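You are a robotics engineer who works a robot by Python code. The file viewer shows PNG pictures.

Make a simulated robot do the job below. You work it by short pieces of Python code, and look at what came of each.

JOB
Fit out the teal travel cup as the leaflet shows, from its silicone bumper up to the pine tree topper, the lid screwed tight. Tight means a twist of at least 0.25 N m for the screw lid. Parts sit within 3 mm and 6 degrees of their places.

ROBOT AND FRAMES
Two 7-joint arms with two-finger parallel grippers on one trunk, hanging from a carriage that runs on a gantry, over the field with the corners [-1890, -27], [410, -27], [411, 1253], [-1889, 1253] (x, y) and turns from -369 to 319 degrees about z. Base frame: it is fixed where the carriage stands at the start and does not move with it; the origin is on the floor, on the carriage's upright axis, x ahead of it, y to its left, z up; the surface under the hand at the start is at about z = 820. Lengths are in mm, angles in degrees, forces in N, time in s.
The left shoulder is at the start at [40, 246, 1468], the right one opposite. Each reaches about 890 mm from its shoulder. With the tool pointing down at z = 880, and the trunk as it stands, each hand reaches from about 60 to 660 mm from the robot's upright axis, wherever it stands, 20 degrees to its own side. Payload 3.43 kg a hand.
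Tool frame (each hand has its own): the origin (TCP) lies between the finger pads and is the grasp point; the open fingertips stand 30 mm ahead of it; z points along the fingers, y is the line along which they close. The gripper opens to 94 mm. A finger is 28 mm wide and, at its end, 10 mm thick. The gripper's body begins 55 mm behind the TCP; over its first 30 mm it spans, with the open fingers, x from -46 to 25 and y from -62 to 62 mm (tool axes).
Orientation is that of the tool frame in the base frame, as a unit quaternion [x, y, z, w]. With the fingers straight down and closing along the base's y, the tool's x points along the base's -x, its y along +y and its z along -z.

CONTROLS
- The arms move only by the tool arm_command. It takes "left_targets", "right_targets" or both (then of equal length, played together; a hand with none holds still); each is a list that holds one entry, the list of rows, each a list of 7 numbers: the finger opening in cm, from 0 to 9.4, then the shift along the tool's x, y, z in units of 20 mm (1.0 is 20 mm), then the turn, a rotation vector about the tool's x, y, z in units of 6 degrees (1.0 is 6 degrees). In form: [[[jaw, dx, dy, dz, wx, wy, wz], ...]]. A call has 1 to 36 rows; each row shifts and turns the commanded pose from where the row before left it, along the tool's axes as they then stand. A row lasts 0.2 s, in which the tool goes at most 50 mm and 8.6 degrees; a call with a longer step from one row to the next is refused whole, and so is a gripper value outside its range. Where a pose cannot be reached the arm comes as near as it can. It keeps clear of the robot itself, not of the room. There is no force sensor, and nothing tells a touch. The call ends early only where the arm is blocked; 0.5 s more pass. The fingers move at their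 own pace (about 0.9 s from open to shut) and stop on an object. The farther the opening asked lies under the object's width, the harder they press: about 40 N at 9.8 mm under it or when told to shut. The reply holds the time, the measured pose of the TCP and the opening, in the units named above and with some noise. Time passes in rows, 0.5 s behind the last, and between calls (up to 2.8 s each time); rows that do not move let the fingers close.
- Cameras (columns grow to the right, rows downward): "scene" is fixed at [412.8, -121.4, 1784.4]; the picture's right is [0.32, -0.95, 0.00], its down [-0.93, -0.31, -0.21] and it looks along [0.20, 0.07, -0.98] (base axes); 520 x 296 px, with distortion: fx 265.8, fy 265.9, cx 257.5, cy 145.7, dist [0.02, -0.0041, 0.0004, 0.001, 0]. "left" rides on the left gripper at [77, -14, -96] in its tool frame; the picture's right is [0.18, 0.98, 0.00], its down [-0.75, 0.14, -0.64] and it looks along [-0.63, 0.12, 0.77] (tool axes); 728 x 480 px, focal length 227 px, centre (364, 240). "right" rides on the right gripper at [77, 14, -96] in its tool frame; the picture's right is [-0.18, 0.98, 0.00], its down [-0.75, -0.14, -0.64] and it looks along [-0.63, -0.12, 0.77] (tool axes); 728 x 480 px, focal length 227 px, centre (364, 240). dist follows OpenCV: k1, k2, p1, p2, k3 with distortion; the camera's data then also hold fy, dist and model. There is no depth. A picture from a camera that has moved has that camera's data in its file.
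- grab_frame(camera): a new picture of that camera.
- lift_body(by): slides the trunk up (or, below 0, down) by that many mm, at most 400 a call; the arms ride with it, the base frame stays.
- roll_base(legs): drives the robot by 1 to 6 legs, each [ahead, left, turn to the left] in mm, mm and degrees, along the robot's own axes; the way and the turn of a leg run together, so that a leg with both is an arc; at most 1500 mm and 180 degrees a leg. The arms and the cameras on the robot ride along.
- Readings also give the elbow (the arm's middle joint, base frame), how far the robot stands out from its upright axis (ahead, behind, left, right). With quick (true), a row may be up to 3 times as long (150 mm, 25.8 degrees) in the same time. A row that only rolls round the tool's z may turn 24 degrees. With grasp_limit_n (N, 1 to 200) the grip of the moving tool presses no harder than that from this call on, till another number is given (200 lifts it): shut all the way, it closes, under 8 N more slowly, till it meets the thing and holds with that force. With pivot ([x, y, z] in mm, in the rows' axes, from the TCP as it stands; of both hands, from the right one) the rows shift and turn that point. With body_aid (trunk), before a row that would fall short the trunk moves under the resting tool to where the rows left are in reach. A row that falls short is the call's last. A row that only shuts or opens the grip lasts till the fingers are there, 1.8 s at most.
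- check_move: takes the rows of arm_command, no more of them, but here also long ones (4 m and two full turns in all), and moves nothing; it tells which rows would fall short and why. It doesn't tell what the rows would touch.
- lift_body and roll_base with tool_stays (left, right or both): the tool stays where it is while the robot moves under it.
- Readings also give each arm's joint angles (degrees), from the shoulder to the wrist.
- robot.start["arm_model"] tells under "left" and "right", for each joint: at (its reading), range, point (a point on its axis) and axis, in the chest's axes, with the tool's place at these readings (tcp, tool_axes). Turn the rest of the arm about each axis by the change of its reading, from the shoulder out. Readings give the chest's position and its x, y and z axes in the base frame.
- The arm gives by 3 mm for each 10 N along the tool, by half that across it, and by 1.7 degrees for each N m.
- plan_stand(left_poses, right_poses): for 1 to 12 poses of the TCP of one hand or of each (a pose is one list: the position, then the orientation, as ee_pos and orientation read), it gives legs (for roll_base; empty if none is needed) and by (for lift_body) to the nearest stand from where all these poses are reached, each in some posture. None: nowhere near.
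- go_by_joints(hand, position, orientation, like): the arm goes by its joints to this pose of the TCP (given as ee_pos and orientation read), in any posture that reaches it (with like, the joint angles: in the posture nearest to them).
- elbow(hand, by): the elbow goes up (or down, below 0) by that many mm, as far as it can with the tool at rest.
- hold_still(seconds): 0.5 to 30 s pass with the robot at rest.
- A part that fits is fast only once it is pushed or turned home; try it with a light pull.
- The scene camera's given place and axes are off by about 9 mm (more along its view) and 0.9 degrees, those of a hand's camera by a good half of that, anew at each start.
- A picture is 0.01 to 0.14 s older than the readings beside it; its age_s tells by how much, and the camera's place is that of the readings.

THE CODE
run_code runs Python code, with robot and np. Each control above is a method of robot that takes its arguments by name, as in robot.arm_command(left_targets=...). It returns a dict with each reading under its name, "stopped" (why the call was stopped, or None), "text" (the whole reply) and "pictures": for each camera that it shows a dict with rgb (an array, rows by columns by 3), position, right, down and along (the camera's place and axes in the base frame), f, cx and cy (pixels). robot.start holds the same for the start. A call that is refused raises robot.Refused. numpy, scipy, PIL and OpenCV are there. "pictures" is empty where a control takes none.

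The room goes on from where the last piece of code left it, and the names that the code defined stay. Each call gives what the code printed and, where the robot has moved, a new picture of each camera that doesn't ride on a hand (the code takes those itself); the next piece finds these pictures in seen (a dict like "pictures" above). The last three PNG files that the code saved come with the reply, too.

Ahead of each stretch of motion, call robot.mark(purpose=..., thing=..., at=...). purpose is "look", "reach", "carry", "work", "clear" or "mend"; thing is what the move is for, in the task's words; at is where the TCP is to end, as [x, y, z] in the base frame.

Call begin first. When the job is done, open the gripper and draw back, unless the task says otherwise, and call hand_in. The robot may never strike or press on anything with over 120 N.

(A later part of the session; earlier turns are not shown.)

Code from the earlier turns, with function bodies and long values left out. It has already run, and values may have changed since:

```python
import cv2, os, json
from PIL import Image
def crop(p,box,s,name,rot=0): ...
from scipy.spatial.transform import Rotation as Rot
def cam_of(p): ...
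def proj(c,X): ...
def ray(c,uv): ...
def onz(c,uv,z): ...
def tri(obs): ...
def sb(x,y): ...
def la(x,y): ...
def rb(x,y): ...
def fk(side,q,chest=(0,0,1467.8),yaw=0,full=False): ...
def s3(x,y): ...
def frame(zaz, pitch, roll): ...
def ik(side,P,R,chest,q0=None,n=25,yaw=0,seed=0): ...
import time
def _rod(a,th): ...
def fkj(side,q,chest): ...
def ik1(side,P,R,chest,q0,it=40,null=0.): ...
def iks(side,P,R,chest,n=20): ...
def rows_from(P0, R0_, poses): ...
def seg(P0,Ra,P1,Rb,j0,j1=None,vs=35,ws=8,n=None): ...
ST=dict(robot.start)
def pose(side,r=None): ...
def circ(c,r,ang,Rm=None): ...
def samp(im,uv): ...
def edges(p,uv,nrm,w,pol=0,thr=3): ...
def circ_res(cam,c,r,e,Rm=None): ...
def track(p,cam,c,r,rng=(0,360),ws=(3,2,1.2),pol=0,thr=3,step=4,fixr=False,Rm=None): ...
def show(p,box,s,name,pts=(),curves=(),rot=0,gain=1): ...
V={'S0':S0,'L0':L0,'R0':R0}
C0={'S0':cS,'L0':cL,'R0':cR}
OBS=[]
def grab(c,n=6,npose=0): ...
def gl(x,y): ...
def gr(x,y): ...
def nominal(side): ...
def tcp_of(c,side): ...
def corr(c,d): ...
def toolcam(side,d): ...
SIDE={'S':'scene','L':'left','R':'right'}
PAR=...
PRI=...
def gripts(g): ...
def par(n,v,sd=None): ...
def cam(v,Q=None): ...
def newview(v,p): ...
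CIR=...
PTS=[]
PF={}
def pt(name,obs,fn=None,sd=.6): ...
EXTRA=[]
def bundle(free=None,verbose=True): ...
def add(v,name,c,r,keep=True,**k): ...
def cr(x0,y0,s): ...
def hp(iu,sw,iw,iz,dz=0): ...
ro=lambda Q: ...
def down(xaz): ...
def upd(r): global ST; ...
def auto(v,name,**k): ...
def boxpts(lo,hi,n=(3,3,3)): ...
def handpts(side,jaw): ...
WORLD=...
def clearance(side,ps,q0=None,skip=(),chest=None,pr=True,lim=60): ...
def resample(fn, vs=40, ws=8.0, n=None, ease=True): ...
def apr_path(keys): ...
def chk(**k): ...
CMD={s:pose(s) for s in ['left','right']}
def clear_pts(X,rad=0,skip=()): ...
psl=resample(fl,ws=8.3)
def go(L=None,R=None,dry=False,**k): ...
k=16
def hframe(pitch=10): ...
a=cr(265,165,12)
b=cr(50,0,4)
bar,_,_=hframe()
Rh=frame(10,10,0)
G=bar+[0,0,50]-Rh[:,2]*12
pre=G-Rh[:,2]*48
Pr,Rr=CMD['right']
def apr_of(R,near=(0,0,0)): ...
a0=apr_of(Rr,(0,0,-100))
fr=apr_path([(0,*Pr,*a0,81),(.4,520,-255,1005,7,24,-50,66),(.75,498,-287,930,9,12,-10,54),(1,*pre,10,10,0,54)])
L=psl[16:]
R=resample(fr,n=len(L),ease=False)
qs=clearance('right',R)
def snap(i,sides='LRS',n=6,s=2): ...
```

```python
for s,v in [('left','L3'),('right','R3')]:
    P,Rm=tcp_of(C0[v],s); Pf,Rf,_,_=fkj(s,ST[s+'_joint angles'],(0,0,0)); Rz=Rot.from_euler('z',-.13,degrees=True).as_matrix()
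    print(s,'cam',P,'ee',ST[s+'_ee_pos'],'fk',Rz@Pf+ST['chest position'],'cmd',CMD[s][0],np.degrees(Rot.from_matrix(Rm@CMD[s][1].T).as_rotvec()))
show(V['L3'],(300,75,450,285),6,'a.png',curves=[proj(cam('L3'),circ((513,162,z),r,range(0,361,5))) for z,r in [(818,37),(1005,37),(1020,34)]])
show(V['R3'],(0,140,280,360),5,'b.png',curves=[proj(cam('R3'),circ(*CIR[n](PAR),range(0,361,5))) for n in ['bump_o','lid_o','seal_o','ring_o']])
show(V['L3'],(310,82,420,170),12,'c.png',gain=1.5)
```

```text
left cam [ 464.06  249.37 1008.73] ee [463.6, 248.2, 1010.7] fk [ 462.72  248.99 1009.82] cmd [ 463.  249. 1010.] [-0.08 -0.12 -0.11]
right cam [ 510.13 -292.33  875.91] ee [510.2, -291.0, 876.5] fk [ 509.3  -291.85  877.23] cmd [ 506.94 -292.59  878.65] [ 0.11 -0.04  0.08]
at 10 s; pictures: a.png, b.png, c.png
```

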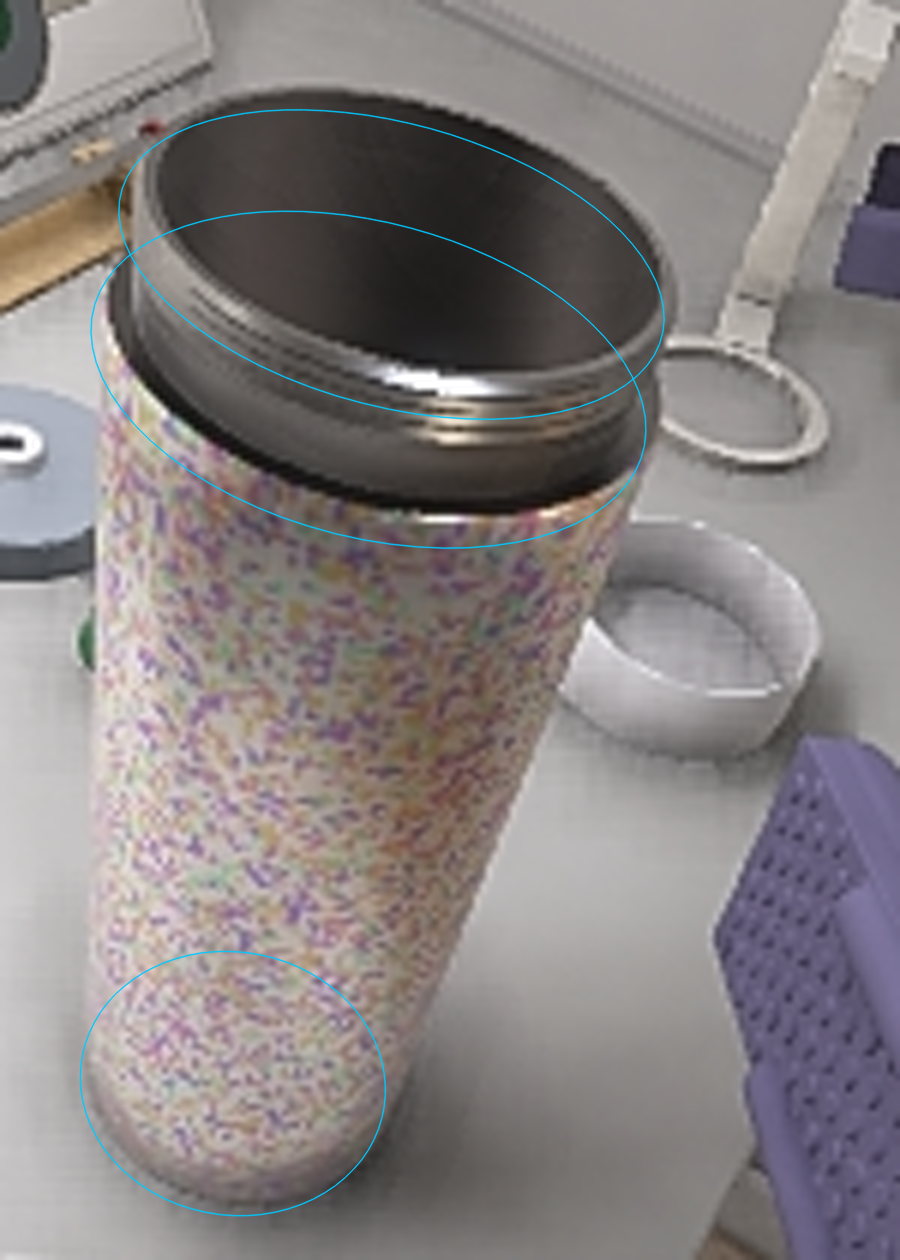

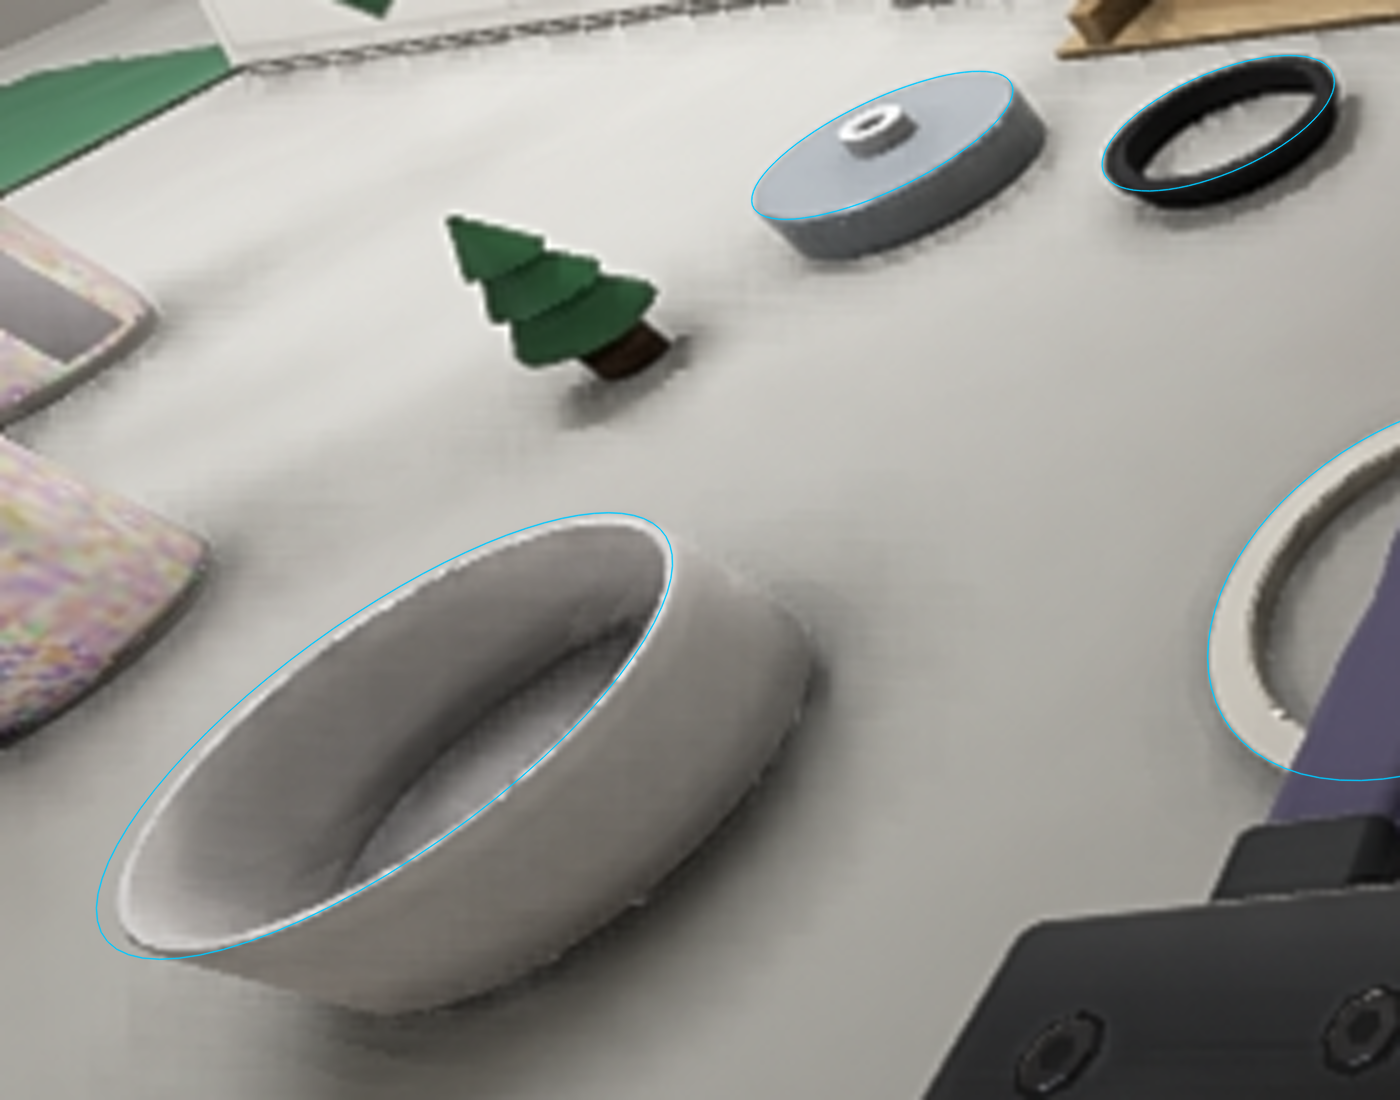

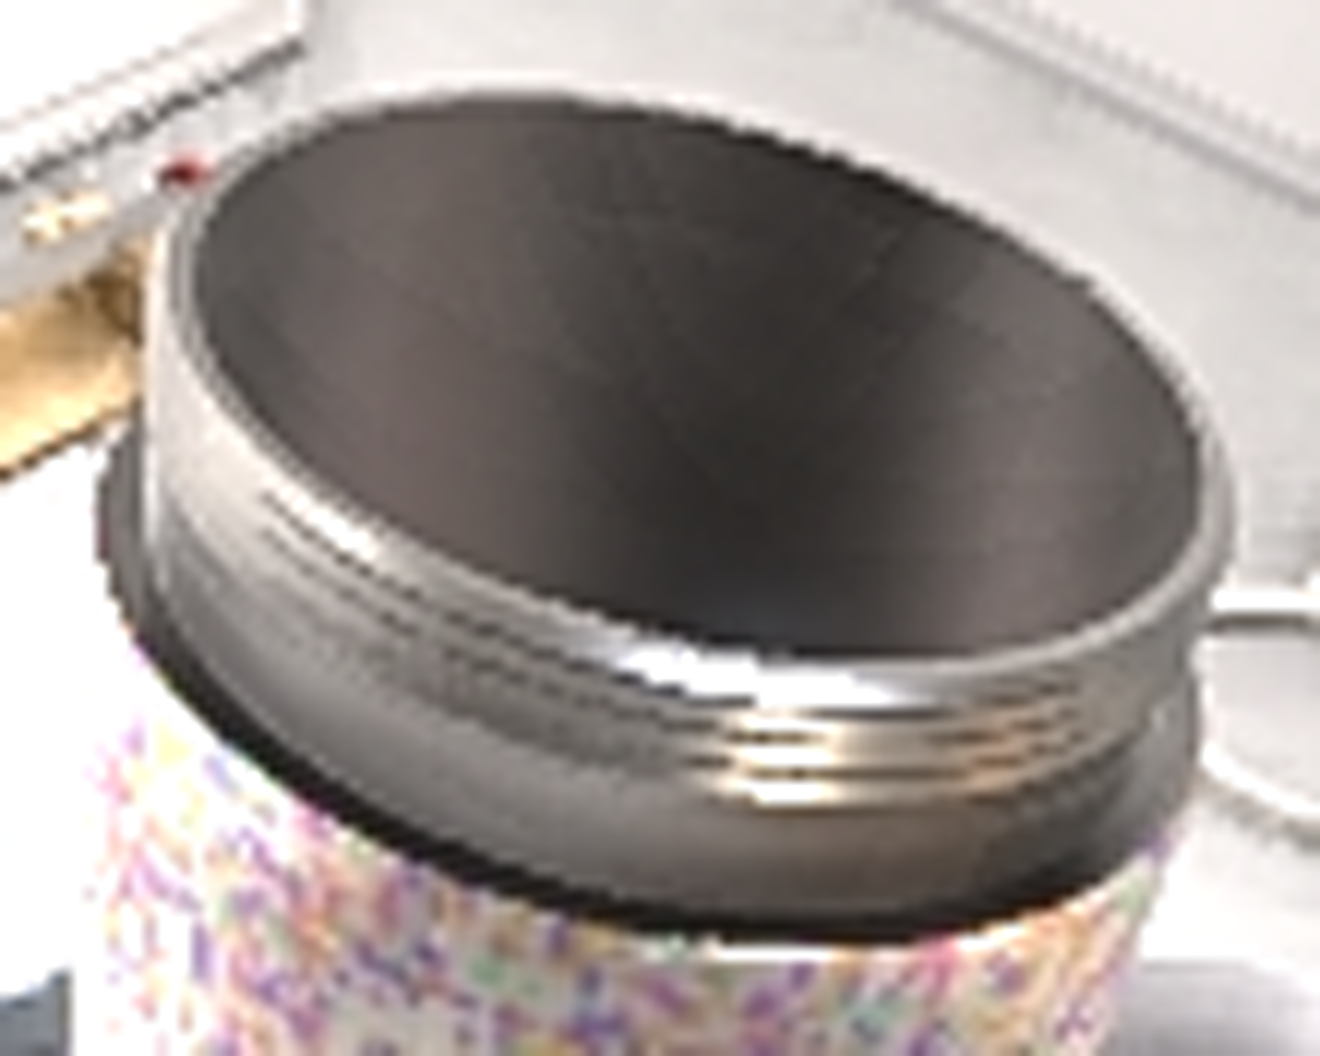

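```python
def best_pos(s,v=None):
    Pf,Rf,_,_=fkj(s,ST[s+'_joint angles'],(0,0,0)); Pf=np.array(ST['chest axes']).T@Pf+ST['chest position']
    L=[Pf,np.array(ST[s+'_ee_pos'])]
    if v: L.append(tcp_of(cam_of(V[v]),s)[0])
    return np.mean(L,0)
TCP={}
def newview(v,p):
    V[v]=p; C0[v]=cam_of(p)
    if v[0]!='S':
        s=SIDE[v[0]]; P0,Rt=tcp_of(C0[v],s); P=best_pos(s,v); C0[v]['t']=C0[v]['t']+P-P0; TCP[v]=(P,Rt)
        par('n'+v,np.zeros(6),[.55,.55,.55,.08,.08,.08])
newview('L3',V['L3']); newview('R3',V['R3'])
for v in ['L2','R2','L1','R1','L0','R0']: PRI['n'+v]=(np.zeros(6),np.array([.8,.8,.8,.08,.08,.08]))
par('cup',[511.5,161]); par('cup_d',[204,32,189,36.5,36.5,34],[10,3,10,3,3,3]) # H, r inner, shoulder h, shoulder r, wall r, neck r
CIR['cup_i']=lambda Q:(np.r_[Q['cup'],Q['zt']+Q['cup_d'][0]],Q['cup_d'][1])
CIR['cup_s']=lambda Q:(np.r_[Q['cup'],Q['zt']+Q['cup_d'][2]],Q['cup_d'][3])
CIR['cup_n']=lambda Q:(np.r_[Q['cup'],Q['zt']+Q['cup_d'][0]-.5],Q['cup_d'][5])
t1=auto('L3','cup_i',pol=1,ws=(5,3,2,1)); t2=auto('L3','cup_s',pol=1,rng=(50,190),ws=(5,3,2,1))
t3=auto('L0','cup_s',pol=1,rng=(-10,80),ws=(5,3,2,1),fixr=True); t4=auto('L0','cup_i',pol=1,rng=(-10,100),ws=(5,3,2,1),fixr=True)
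t5=auto('S3','cup_s',pol=1,rng=(-170,-40),ws=(1.5,1),fixr=True); t6=auto('S3','cup_n',pol=1,rng=(0,150),ws=(1.5,1),fixr=True)
def silh(c,xy,r,zs,sg):
    d=np.array(xy)-c['t'][:2]; D=np.linalg.norm(d); b=np.arctan2(-d[1],-d[0])+sg*np.arccos(r/D)
    return np.array([[xy[0]+r*np.cos(b),xy[1]+r*np.sin(b),z] for z in zs])
def sil_edges(v,xy,r,z0,z1,sg,w=3,pol=0,n=30,thr=2):
    c=cam(v); zs=np.linspace(z0,z1,n); u=proj(c,silh(c,xy,r,zs,sg)); u2=proj(c,silh(c,xy,r+.5,zs,sg)); t=u[-1]-u[0]; t/=np.linalg.norm(t); nr=np.array([t[1],-t[0]]); nr*=np.sign((u2-u)[0]@nr)
    e,ok=edges(V[v],u,np.tile(nr,(n,1)),w,pol,thr); return e[ok]
def sil_res(c,xy,r,e):
    d=ray(c,e)[:,:2]; d/=np.linalg.norm(d,axis=1)[:,None]; q=np.array(xy)-c['t'][:2]
    return np.abs(q[0]*d[:,1]-q[1]*d[:,0])-r
sl=[sil_edges('L3',PAR['cup'],36.5,840,1000,sg) for sg in (1,-1)]
for e in sl: print(np.round(sil_res(cam('L3'),PAR['cup'],36.5,e),1))
CIR['bump_o']=lambda Q:(np.r_[Q['bump'],Q['zt']+Q['bump_d'][0]],Q['bump_d'][1])
t7=add('R3','bump_o',[493.3,-46,847.5],40,pol=-1,rng=(0,360),ws=(3,2,1))
t8=auto('R3','lid_o'); t9=auto('R3','seal_o',pol=1,rng=(-40,110)); t10=auto('R3','ring_o',pol=-1,rng=(40,170))
t11=auto('L3','ring_o',pol=-1,rng=(150,260),step=8)
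show(V['L3'],(300,75,450,285),6,'a.png',[e for v,n,e in OBS if v=='L3']+sl)
show(V['R3'],(0,140,330,360),4.5,'b.png',[e for v,n,e in OBS if v=='R3'])
show(V['L0'],(240,0,380,60),10,'c.png',[e for v,n,e in OBS if v=='L0'])
```

```text
L3 cup_i [ 514.43  156.34 1022.23] 32.76 0.28 78 90
L3 cup_s [ 513.55  156.26 1007.23] 37.32 0.17 34 35
L0 cup_s [ 512.89  161.09 1007.23] 36.5 0.24 23 23
L0 cup_i [ 513.62  161.29 1022.23] 32.0 0.23 21 28
S3 cup_s [ 513.3   159.97 1007.23] 36.5 0.14 33 33
S3 cup_n [ 512.36  160.28 1021.73] 34.0 0.16 38 38
[ 1.1  0.4  0.6 -2.4  2.3 -2.7  0.1  0.3 -2.8  0.9  0.9  0.8  0.6  0.5  0.4  0.3  0.7  0.5  0.6  0.6  1.   0.6  0.9  0.6  0.4  0.6  0.6  0.6 -1.7  0.7]
[-0.4  0.8  0.7  0.9 -3.9  0.1  0.2 -3.7  0.4  0.3 -1.9 -3.3 -3.  -2.8  0.6 -0.3 -0.1  0.3  0.1  0.1  0.2  0.   0.2  0.4 -2.1 -2.6 -1.8 -2.4  0.1]
R3 bump_o [494.18 -44.2  847.5 ] 40.65 0.31 84 90
R3 lid_o [692.32  38.43 832.53] 38.63 0.27 82 90
R3 seal_o [695.91 -75.63 827.32] 33.9 0.14 38 38
R3 ring_o [ 543.28 -204.81  823.83] 41.85 0.09 32 33
L3 ring_o [ 541.64 -211.3   823.83] 40.97 0.09 14 14
at 10 s; pictures: a.png, b.png, c.png
```

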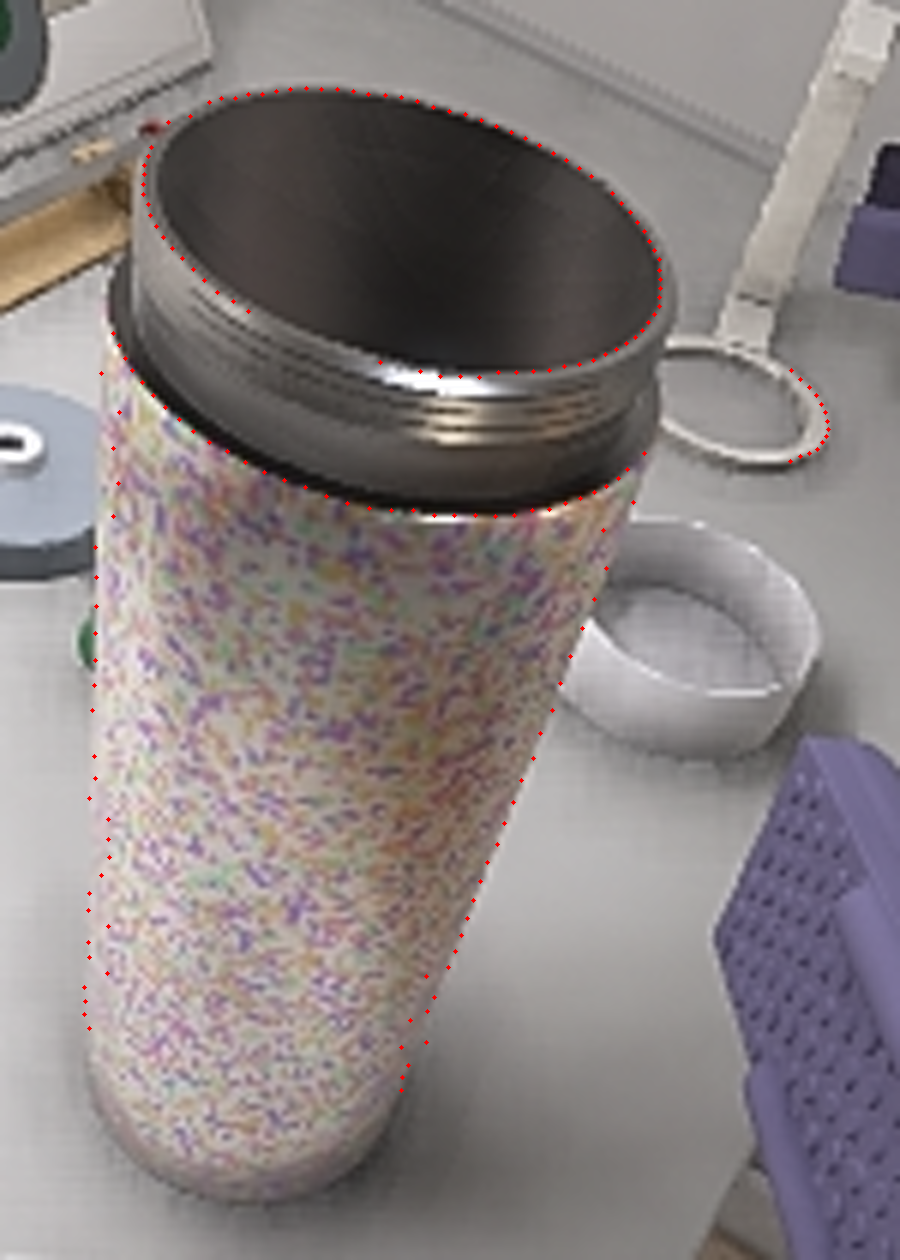

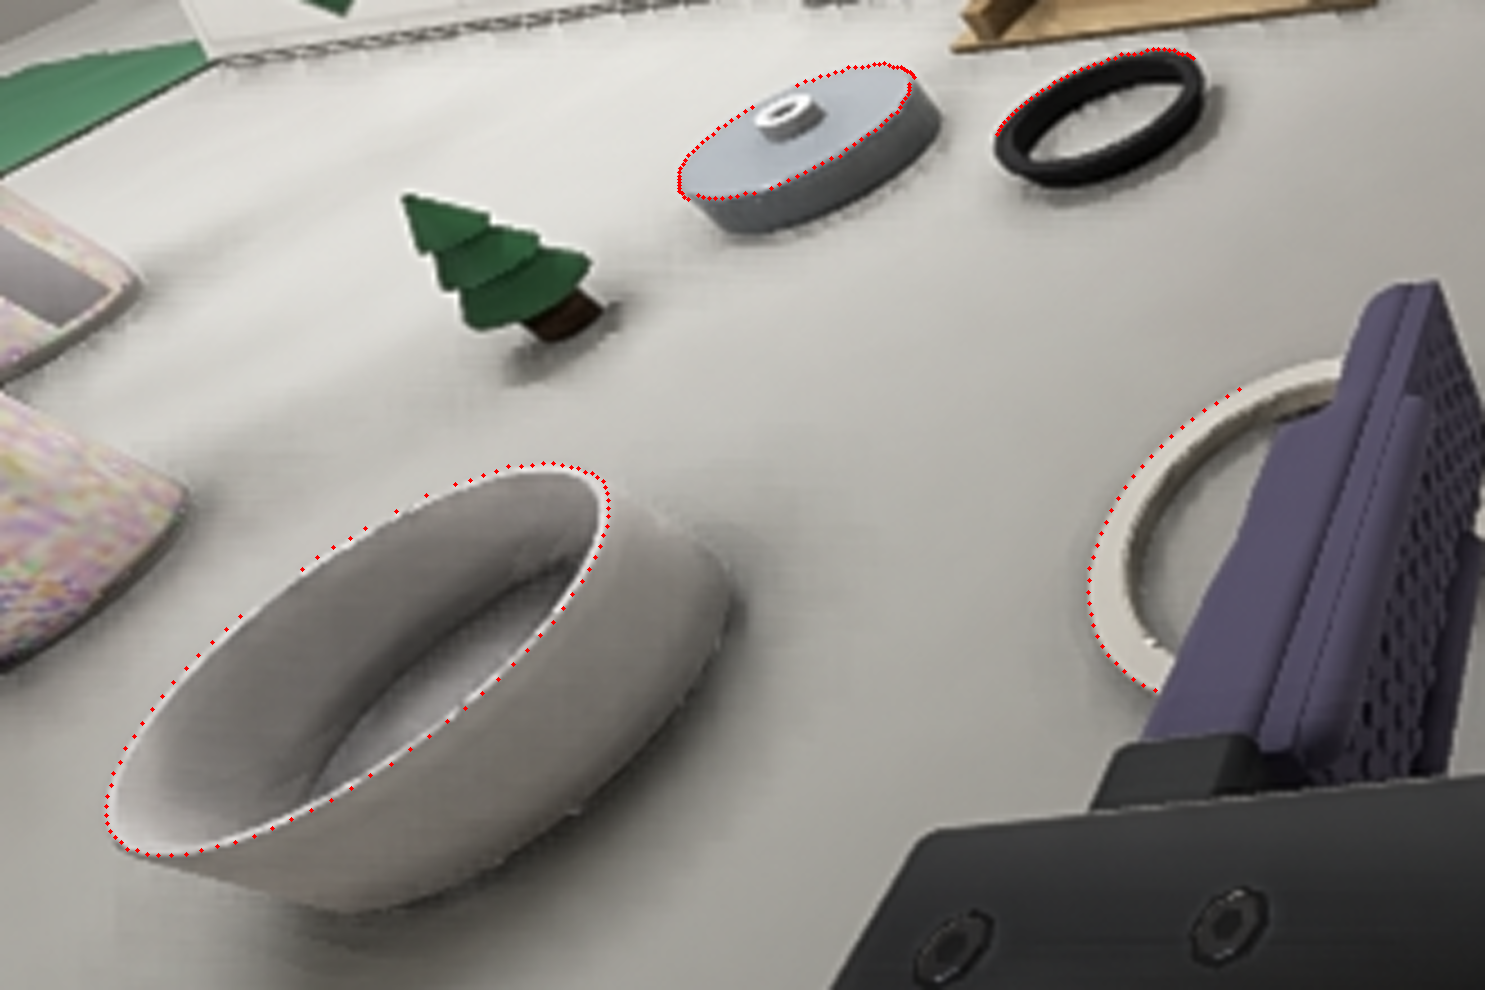

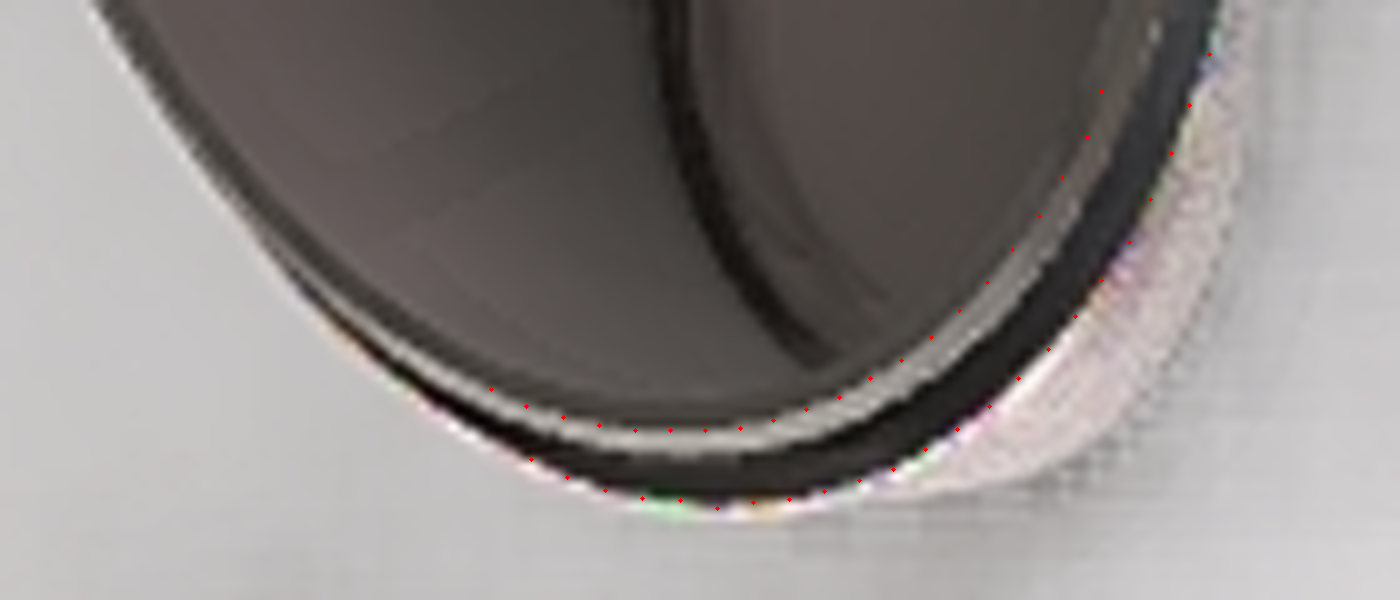

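```python
OBS[:]=[o for o in OBS if not(o[0]=='L0' and o[1]=='cup_i')]
for sg,e in zip((1,-1),sl):
    r_=sil_res(cam('L3'),PAR['cup'],36.5,e); e=e[(r_>-.2)&(r_<1.2)]
    EXTRA.append((f'sil{sg}',lambda Q,cs,e=e:sil_res(cs['L3'],Q['cup'],Q['cup_d'][4],e),.6))
CIR['lid_b']=lambda Q:(np.r_[Q['lid'],Q['zt']],Q['lid_d'][1])
auto('R3','lid_b',pol=1,rng=(170,290),fixr=True); auto('R0','lid_b',pol=1,rng=(190,280),fixr=True,ws=(2,1))
pt('hole',[('R3',cr(0,140,5)(869,124))],sd=.4)
par('tree',[613,78,50]); pt('ttip',[('R3',cr(0,140,5)(453,218)),('R0',rb(1410,465))],lambda Q:np.r_[Q['tree'][:2],Q['zt']+Q['tree'][2]],.6)
pt('tmid',[('S0',sb(746,428))],lambda Q:np.r_[Q['tree'][:2],Q['zt']+15],.3)
# leaflet plane
gd=tri([(cam('R2'),np.array(cr(50,0,4)(1346,326))),(cam('L2'),np.array(cr(265,165,12)(1015,594))),(cam('R1'),np.array([728-364.3,480-238.7]))]); print(gd)
one=tri([(cam('L2'),np.array([452.7,146])),(cam('R1'),np.array([728-80.5,480-84]))]); print(one)
```

```text
R3 lid_b [692.2   37.66 818.23] 38.51 0.09 30 30
R0 lid_b [692.03  36.76 818.23] 38.51 0.1 23 23
(array([ 851.31, -128.91,  862.97]), [array([0.2, 0.3]), array([-0., -0.]), array([ 0.2, -0.2])])
(array([ 952.88,  149.81, 1049.97]), [array([0.2, 0.1]), array([-0.3, -0.4])])
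at 10 s; pictures: none, as the robot has not moved
```

```python
par('plane',[828.0,.543,0.])  # x at z=820, slope, dx/dy
def onplane(Q,y,z): p=Q['plane']; return np.stack([p[0]+(z-820)*p[1]+p[2]*y,y+0*z,z+0*y],-1)
def occl(v,uv):
    # true where the gripper hides it (hand cameras): compare with a rough mask
    if v[0]=='S': return np.zeros(len(uv),bool)
    return uv[:,1]>335
def patch(v,y,z,h,step=.75):
    g=np.arange(-h,h+.01,step); Y,Z=np.meshgrid(y+g,z+g*.88); X=onplane(PAR,Y,Z).reshape(-1,3); c=cam(v)
    if ((X-c['t'])@c['R'][:,2]).min()<20: return None
    u=proj(c,X); H,W=V[v]['f32'].shape[:2]
    if u.min()<0 or u[:,0].max()>W-1 or u[:,1].max()>H-1: return None
    return samp(V[v]['f32'],u).reshape(len(g),len(g),3).astype(np.float32)
ys=np.arange(-260,175,.5); zs=np.arange(1100,815,-.44); Y,Z=np.meshgrid(ys,zs)
tex=samp(V['S3']['f32'],proj(cam('S3'),onplane(PAR,Y,Z).reshape(-1,3))).reshape(*Y.shape,3)[:,::-1]
tex2=samp(V['R3']['f32'],proj(cam('R3'),onplane(PAR,Y,Z).reshape(-1,3))).reshape(*Y.shape,3)[:,::-1]
Image.fromarray(np.hstack([tex,tex2]).astype(np.uint8)).save('a.png'); print(ys[-1],zs[0])
```

```text
174.5 1100.0
at 10 s; pictures: a.png
```

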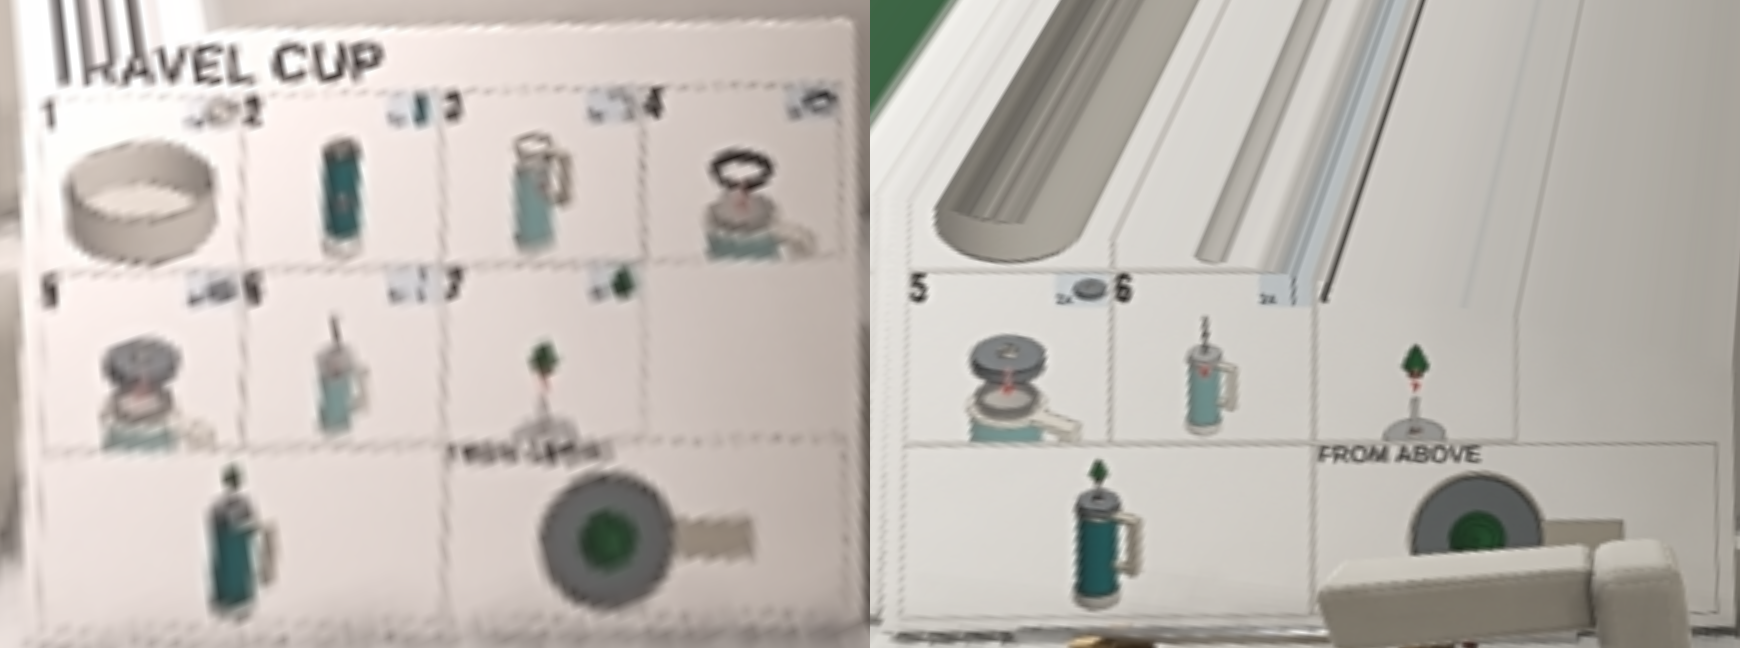

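```python
FE={'fin':(230,545,24,'R3'),'top':(607,538,22,'R2'),'s5':(140,378,24,'R3'),'s6':(335,385,24,'R3'),'t7':(544,365,13,'R3'),'ti':(620,287,11,'R2'),'s4':(742,185,22,'R2'),'s3':(540,192,26,'R2'),'s2':(341,195,26,'L2'),'s1':(140,200,36,'L1'),'n5':(48,292,10,'R3')}
def matchviews(views,thr=.8):
    for n,(px,py,h,ref) in FE.items():
        y=174.5-px*.5; z=1100-py*.44; T=patch(ref,y,z,h); out=[]
        if 'lf'+n not in PAR: par('lf'+n,[y,z]); PF['lf'+n]=lambda Q,k='lf'+n:onplane(Q,Q[k][0],Q[k][1])
        for v in views:
            I=patch(v,y,z,h+6)
            if I is None or T is None: continue
            sg=2.0 if v[0]=='S' else .8
            m=cv2.matchTemplate(I,cv2.GaussianBlur(T,(0,0),sg) if v!=ref else T,cv2.TM_CCOEFF_NORMED); _,mx,_,(j,i)=cv2.minMaxLoc(m)
            if mx<thr or i in(0,m.shape[0]-1) or j in (0,m.shape[1]-1): continue
            di=.5*(m[i-1,j]-m[i+1,j])/(m[i-1,j]-2*m[i,j]+m[i+1,j]); dj=.5*(m[i,j-1]-m[i,j+1])/(m[i,j-1]-2*m[i,j]+m[i,j+1])
            dy=(j+dj-8)*.75; dz=(i+di-8)*.75*.88
            PTS.append((v,'lf'+n,proj(cam(v),onplane(PAR,y+dy,z+dz))[0],.2 if v[0]=='S' else .3)); out.append(f'{v}:{mx:.2f}({dy:.1f},{dz:.1f})')
        print(n,' '.join(out))
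matchviews(['S3','L0','L1','L2','L3','R0','R1','R2','R3'],.85)
t0=time.time(); bundle(); print(time.time()-t0)
```

```text
fin S3:0.99(-2.4,-3.5) R0:0.99(-1.5,-0.7) R3:1.00(0.0,0.0)
top S3:0.98(0.0,-0.3) L0:0.99(-0.3,0.2) L2:0.97(-0.1,-0.1) L3:0.99(-3.5,0.4) R1:0.98(-0.6,0.0) R2:1.00(0.0,-0.0)
s5 S3:0.98(-1.8,-2.0) L1:0.96(-4.9,-0.9) L2:0.97(-4.3,-0.6) L3:0.97(-5.6,0.1) R0:0.99(-1.1,-0.1) R3:1.00(0.0,0.0)
s6 S3:0.99(-0.5,-0.6) L1:0.96(-1.9,-0.0) L2:0.95(-1.2,0.1) L3:0.98(-3.5,0.5) R3:1.00(0.0,0.0)
t7 S3:0.99(0.9,1.4) L2:0.94(2.9,0.8) L3:0.98(-1.1,1.0) R2:0.98(0.5,0.6) R3:1.00(0.0,0.0)
ti S3:0.98(0.0,2.1) L0:0.98(2.1,1.2) L2:0.90(4.6,0.2) R2:1.00(0.0,-0.0)
s4 S3:0.98(-0.0,4.5) L0:0.99(3.7,1.9) R2:1.00(0.0,0.0)
s3 S3:0.98(0.3,3.0) L2:0.94(5.4,0.3) R2:1.00(0.0,-0.0)
s2 S3:0.99(-2.4,0.5) L2:1.00(0.0,-0.0)
s1 S3:0.97(0.5,-0.7) L1:1.00(-0.0,0.0) L2:0.97(0.7,-0.4)
n5 S3:0.95(-0.9,-2.3) L1:0.94(-4.2,-0.5) L2:0.97(-3.5,-0.5) R0:0.97(-1.0,0.2) R1:0.92(-0.9,-0.5) R3:1.00(0.0,-0.0)
scene [-0.64  6.05  0.57  0.06  0.82 -0.88] +- [3.07 2.47 1.63 0.15 0.18 0.07]
left [ 4.03  0.33  3.29 -0.68  0.7  -0.26] +- [0.2  0.3  0.91 0.08 0.07 0.06]
right [-1.35 -3.36  2.85  0.43 -0.24 -0.41] +- [0.23 0.29 0.91 0.07 0.06 0.06]
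grip [ 23.93  39.67  21.74 -63.35  23.26  47.75 -54.71  23.32  47.29 -73.48  13.46   1.03] +- [0.86 0.64 0.36 0.8  1.07 0.92 0.93 1.02 0.88 0.79 0.29 0.36]
nL0 [ 0.53 -0.07 -0.44  0.03  0.01  0.03] +- [0.54 0.58 0.74 0.07 0.07 0.06]
nR0 [-0.42  0.27  0.16  0.02  0.03  0.02] +- [0.51 0.53 0.55 0.07 0.07 0.06]
zt [818.97] +- [0.73]
ring [ 542.59 -204.9 ] +- [0.63 0.46]
ring_d [ 5.65 41.51 34.66] +- [0.38 0.11 0.1 ]
lid [691.59  37.19] +- [0.6  0.44]
lid_d [14.56 38.49  5.93] +- [0.21 0.11 0.31]
seal [695.06 -76.21] +- [0.6  0.42]
seal_d [ 9.25 33.78] +- [0.25 0.11]
bump [493.52 -45.31] +- [0.67 0.59]
bump_d [29.54 40.62] +- [0.39 0.15]
p_strawL [780.85  49.52 839.47] +- [0.82 0.67 1.03]
p_strawR [ 780.44 -196.25  840.08] +- [1.12 0.84 1.36]
hd [-74.1   37.81  74.5   85.68   9.62   8.06 114.28] +- [0.43 0.54 0.57 0.61 0.38 0.7  1.92]
nL1 [-0.25  0.1  -0.14 -0.03  0.1   0.05] +- [0.72 0.66 0.62 0.07 0.1  0.08]
nR1 [ 0.2  -0.17  0.81  0.   -0.01 -0.02] +- [0.51 0.52 0.59 0.07 0.07 0.06]
grom [9.14 4.37] +- [0.13 0.13]
nL2 [-0.07 -0.43  0.5  -0.06 -0.02 -0.02] +- [0.69 0.77 0.77 0.08 0.07 0.07]
nR2 [-0.04  0.08 -0.5  -0.    0.02 -0.04] +- [0.45 0.56 0.55 0.07 0.07 0.06]
p_collar [ 780.79 -148.34  839.61] +- [1.41 0.75 1.74]
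nL3 [ 0.19  0.26 -0.27  0.17 -0.04  0.03] +- [0.49 0.54 0.56 0.11 0.07 0.06]
nR3 [-0.11 -0.15  0.2  -0.01  0.   -0.01] +- [0.42 0.51 0.48 0.06 0.07 0.06]
cup [512.51 160.64] +- [0.57 0.53]
cup_d [204.79  31.98 190.25  36.76  37.36  33.76] +- [0.64 0.22 0.74 0.26 0.17 0.44]
tree [612.6   74.32  47.2 ] +- [1.03 1.19 0.86]
plane [822.85   0.58  -0.02] +- [1.15 0.   0.  ]
lffin [ 55.88 862.03] +- [0.6  0.83]
lftop [-129.14  863.97] +- [0.54 0.83]
lfs5 [101.87 934.98] +- [0.5  0.78]
lfs6 [  6.16 931.5 ] +- [0.54 0.78]
lft7 [-96.94 939.99] +- [0.52 0.79]
lfti [-135.68  973.34] +- [0.58 0.83]
lfs4 [-197.56 1018.2 ] +- [0.67 0.87]
lfs3 [ -95.32 1015.45] +- [0.6  0.86]
lfs2 [   1.64 1013.89] +- [0.77 0.94]
lfs1 [ 104.9 1012.2] +- [0.6  0.83]
lfn5 [148.16 972.63] +- [0.53 0.8 ]
grip left 0.58; grip right 0.32; S0 ring_o 0.11; S0 ring_i 0.16; R0 ring_o 0.15; R0 ring_i 0.23; S0 lid_o 0.36; L0 lid_o 0.27; R0 lid_o 0.26; S0 seal_o 0.20; L0 seal_o 0.13; R0 seal_o 0.16; S0 bump_o 0.50; R0 bump_o 0.25; R1 lid_o 0.40; R1 seal_o 0.16; S1 ring_o 0.14; S1 ring_i 0.20; L1 lid_o 0.26; R1 grom 0.14; R1 hole 0.19; R2 ring_o 0.26; R2 ring_i 0.27; R2 seal_o 0.32; L2 seal_o 0.16; L3 cup_i 0.47; L3 cup_s 0.28; L0 cup_s 0.17; S3 cup_s 0.18; S3 cup_n 0.16; R3 bump_o 0.29; R3 lid_o 0.29; R3 seal_o 0.14; R3 ring_o 0.12; L3 ring_o 0.18; R3 lid_b 0.10; R0 lid_b 0.12; S0 hole 0.14; L0 hole 0.23; R0 hole 0.07; S0 strawL 0.42; R0 strawL 0.22; S0 strawR 0.28; R0 strawR 0.29; L0 strawR 0.20; R0 h1 0.05; R0 h2 0.43; R0 h3 0.85; R0 h4 0.42; R0 h5 1.33; R0 h6 0.43; R0 h7 0.46; R0 h8 0.94; R0 h9 1.25; R0 h10 1.99; S0 h11 0.13; S0 h12 0.20; R1 hole 0.14; R1 strawL 0.05; R1 strawR 0.15; L1 strawL 0.17; L2 hole 0.08; L2 strawL 0.09; L2 strawR 0.14; R2 strawR 0.24; L2 collar 0.08; R2 collar 0.07; R1 collar 0.08; R3 hole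 0.29; R3 ttip 0.46; R0 ttip 0.71; S0 tmid 0.17; S3 lffin 0.06; R0 lffin 0.13; R3 lffin 0.06; S3 lftop 0.01; L0 lftop 0.03; L2 lftop 0.00; L3 lftop 0.01; R1 lftop 0.15; R2 lftop 0.08; S3 lfs5 0.02; L1 lfs5 0.06; L2 lfs5 0.03; L3 lfs5 0.05; R0 lfs5 0.09; R3 lfs5 0.16; S3 lfs6 0.01; L1 lfs6 0.04; L2 lfs6 0.05; L3 lfs6 0.04; R3 lfs6 0.04; S3 lft7 0.02; L2 lft7 0.01; L3 lft7 0.09; R2 lft7 0.05; R3 lft7 0.05; S3 lfti 0.03; L0 lfti 0.03; L2 lfti 0.06; R2 lfti 0.04; S3 lfs4 0.05; L0 lfs4 0.02; R2 lfs4 0.04; S3 lfs3 0.06; L2 lfs3 0.10; R2 lfs3 0.02; S3 lfs2 0.05; L2 lfs2 0.08; S3 lfs1 0.03; L1 lfs1 0.01; L2 lfs1 0.03; S3 lfn5 0.12; L1 lfn5 0.12; L2 lfn5 0.05; R0 lfn5 0.20; R1 lfn5 0.06; R3 lfn5 0.16; sil1 0.25; sil-1 0.36
80.42677664756775
at 10 s; pictures: none, as the robot has not moved
```

```python
WORLD['cup']=(512.5,160.6,37.4,1024); WORLD['bumper']=(493.5,-45.3,41,849); WORLD['tree']=(612.6,74.3,17,867)
Rg=frame(-60,15,0); hz=np.array([np.cos(np.radians(-60)),np.sin(np.radians(-60)),0])
GC=np.r_[PAR['cup'],876]-hz*3
Pl,Rl=CMD['left']
fl=apr_path([(0,*Pl,-60,15,0,94),(.45,*(GC-hz*88+[0,0,55]),-60,15,0,94),(.75,*(GC-hz*50+[0,0,12]),-60,15,0,94),(1,*GC,-60,15,0,94)])
L=resample(fl,vs=28); print(len(L)); qs=clearance('left',L); print(np.round(qs[-1][0]))
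robot.mark(purpose='reach',thing='teal travel cup',at=GC.tolist())
if go(L): snap(4)
```

```text
8
left hand-cup 10@7; hand-table 27@7; wrist-table 40@7; wrist-cup 44@7; arm-table 51@7
[  20.   27.  -87.   71.   20.   18. -145.]
t 11.7 stopped None
left [512.8, 163.5, 875.2] [0.686, -0.397, 0.529, 0.304] w 93.9 q [9.8, 25.2, -67.4, 72.4, 3.4, 20.6, -158.8] elb [245.8, 542.5, 1156.8]
right [510.1, -291.1, 876.4] [0.764, 0.067, 0.639, -0.057] w 53.9 q [-3.4, 11.7, 56.8, 42.1, -71.6, 12.9, 146.1] elb [178.9, -162.3, 1139.8]
chest [139.9, 177.6, 1467.8] [139.0, 175.4, -0.2]
{"left joints allow a turn about the tool's z of": [60.0, -300.0]}
left err pos [ 1.79  0.26 -0.8 ] rot(base) [-0.07 -0.23  0.01]
right err pos [ 3.16  1.49 -2.25] rot(base) [0.05 0.19 0.09]
at 12 s; pictures: scene, a.png, b.png, c.png
```

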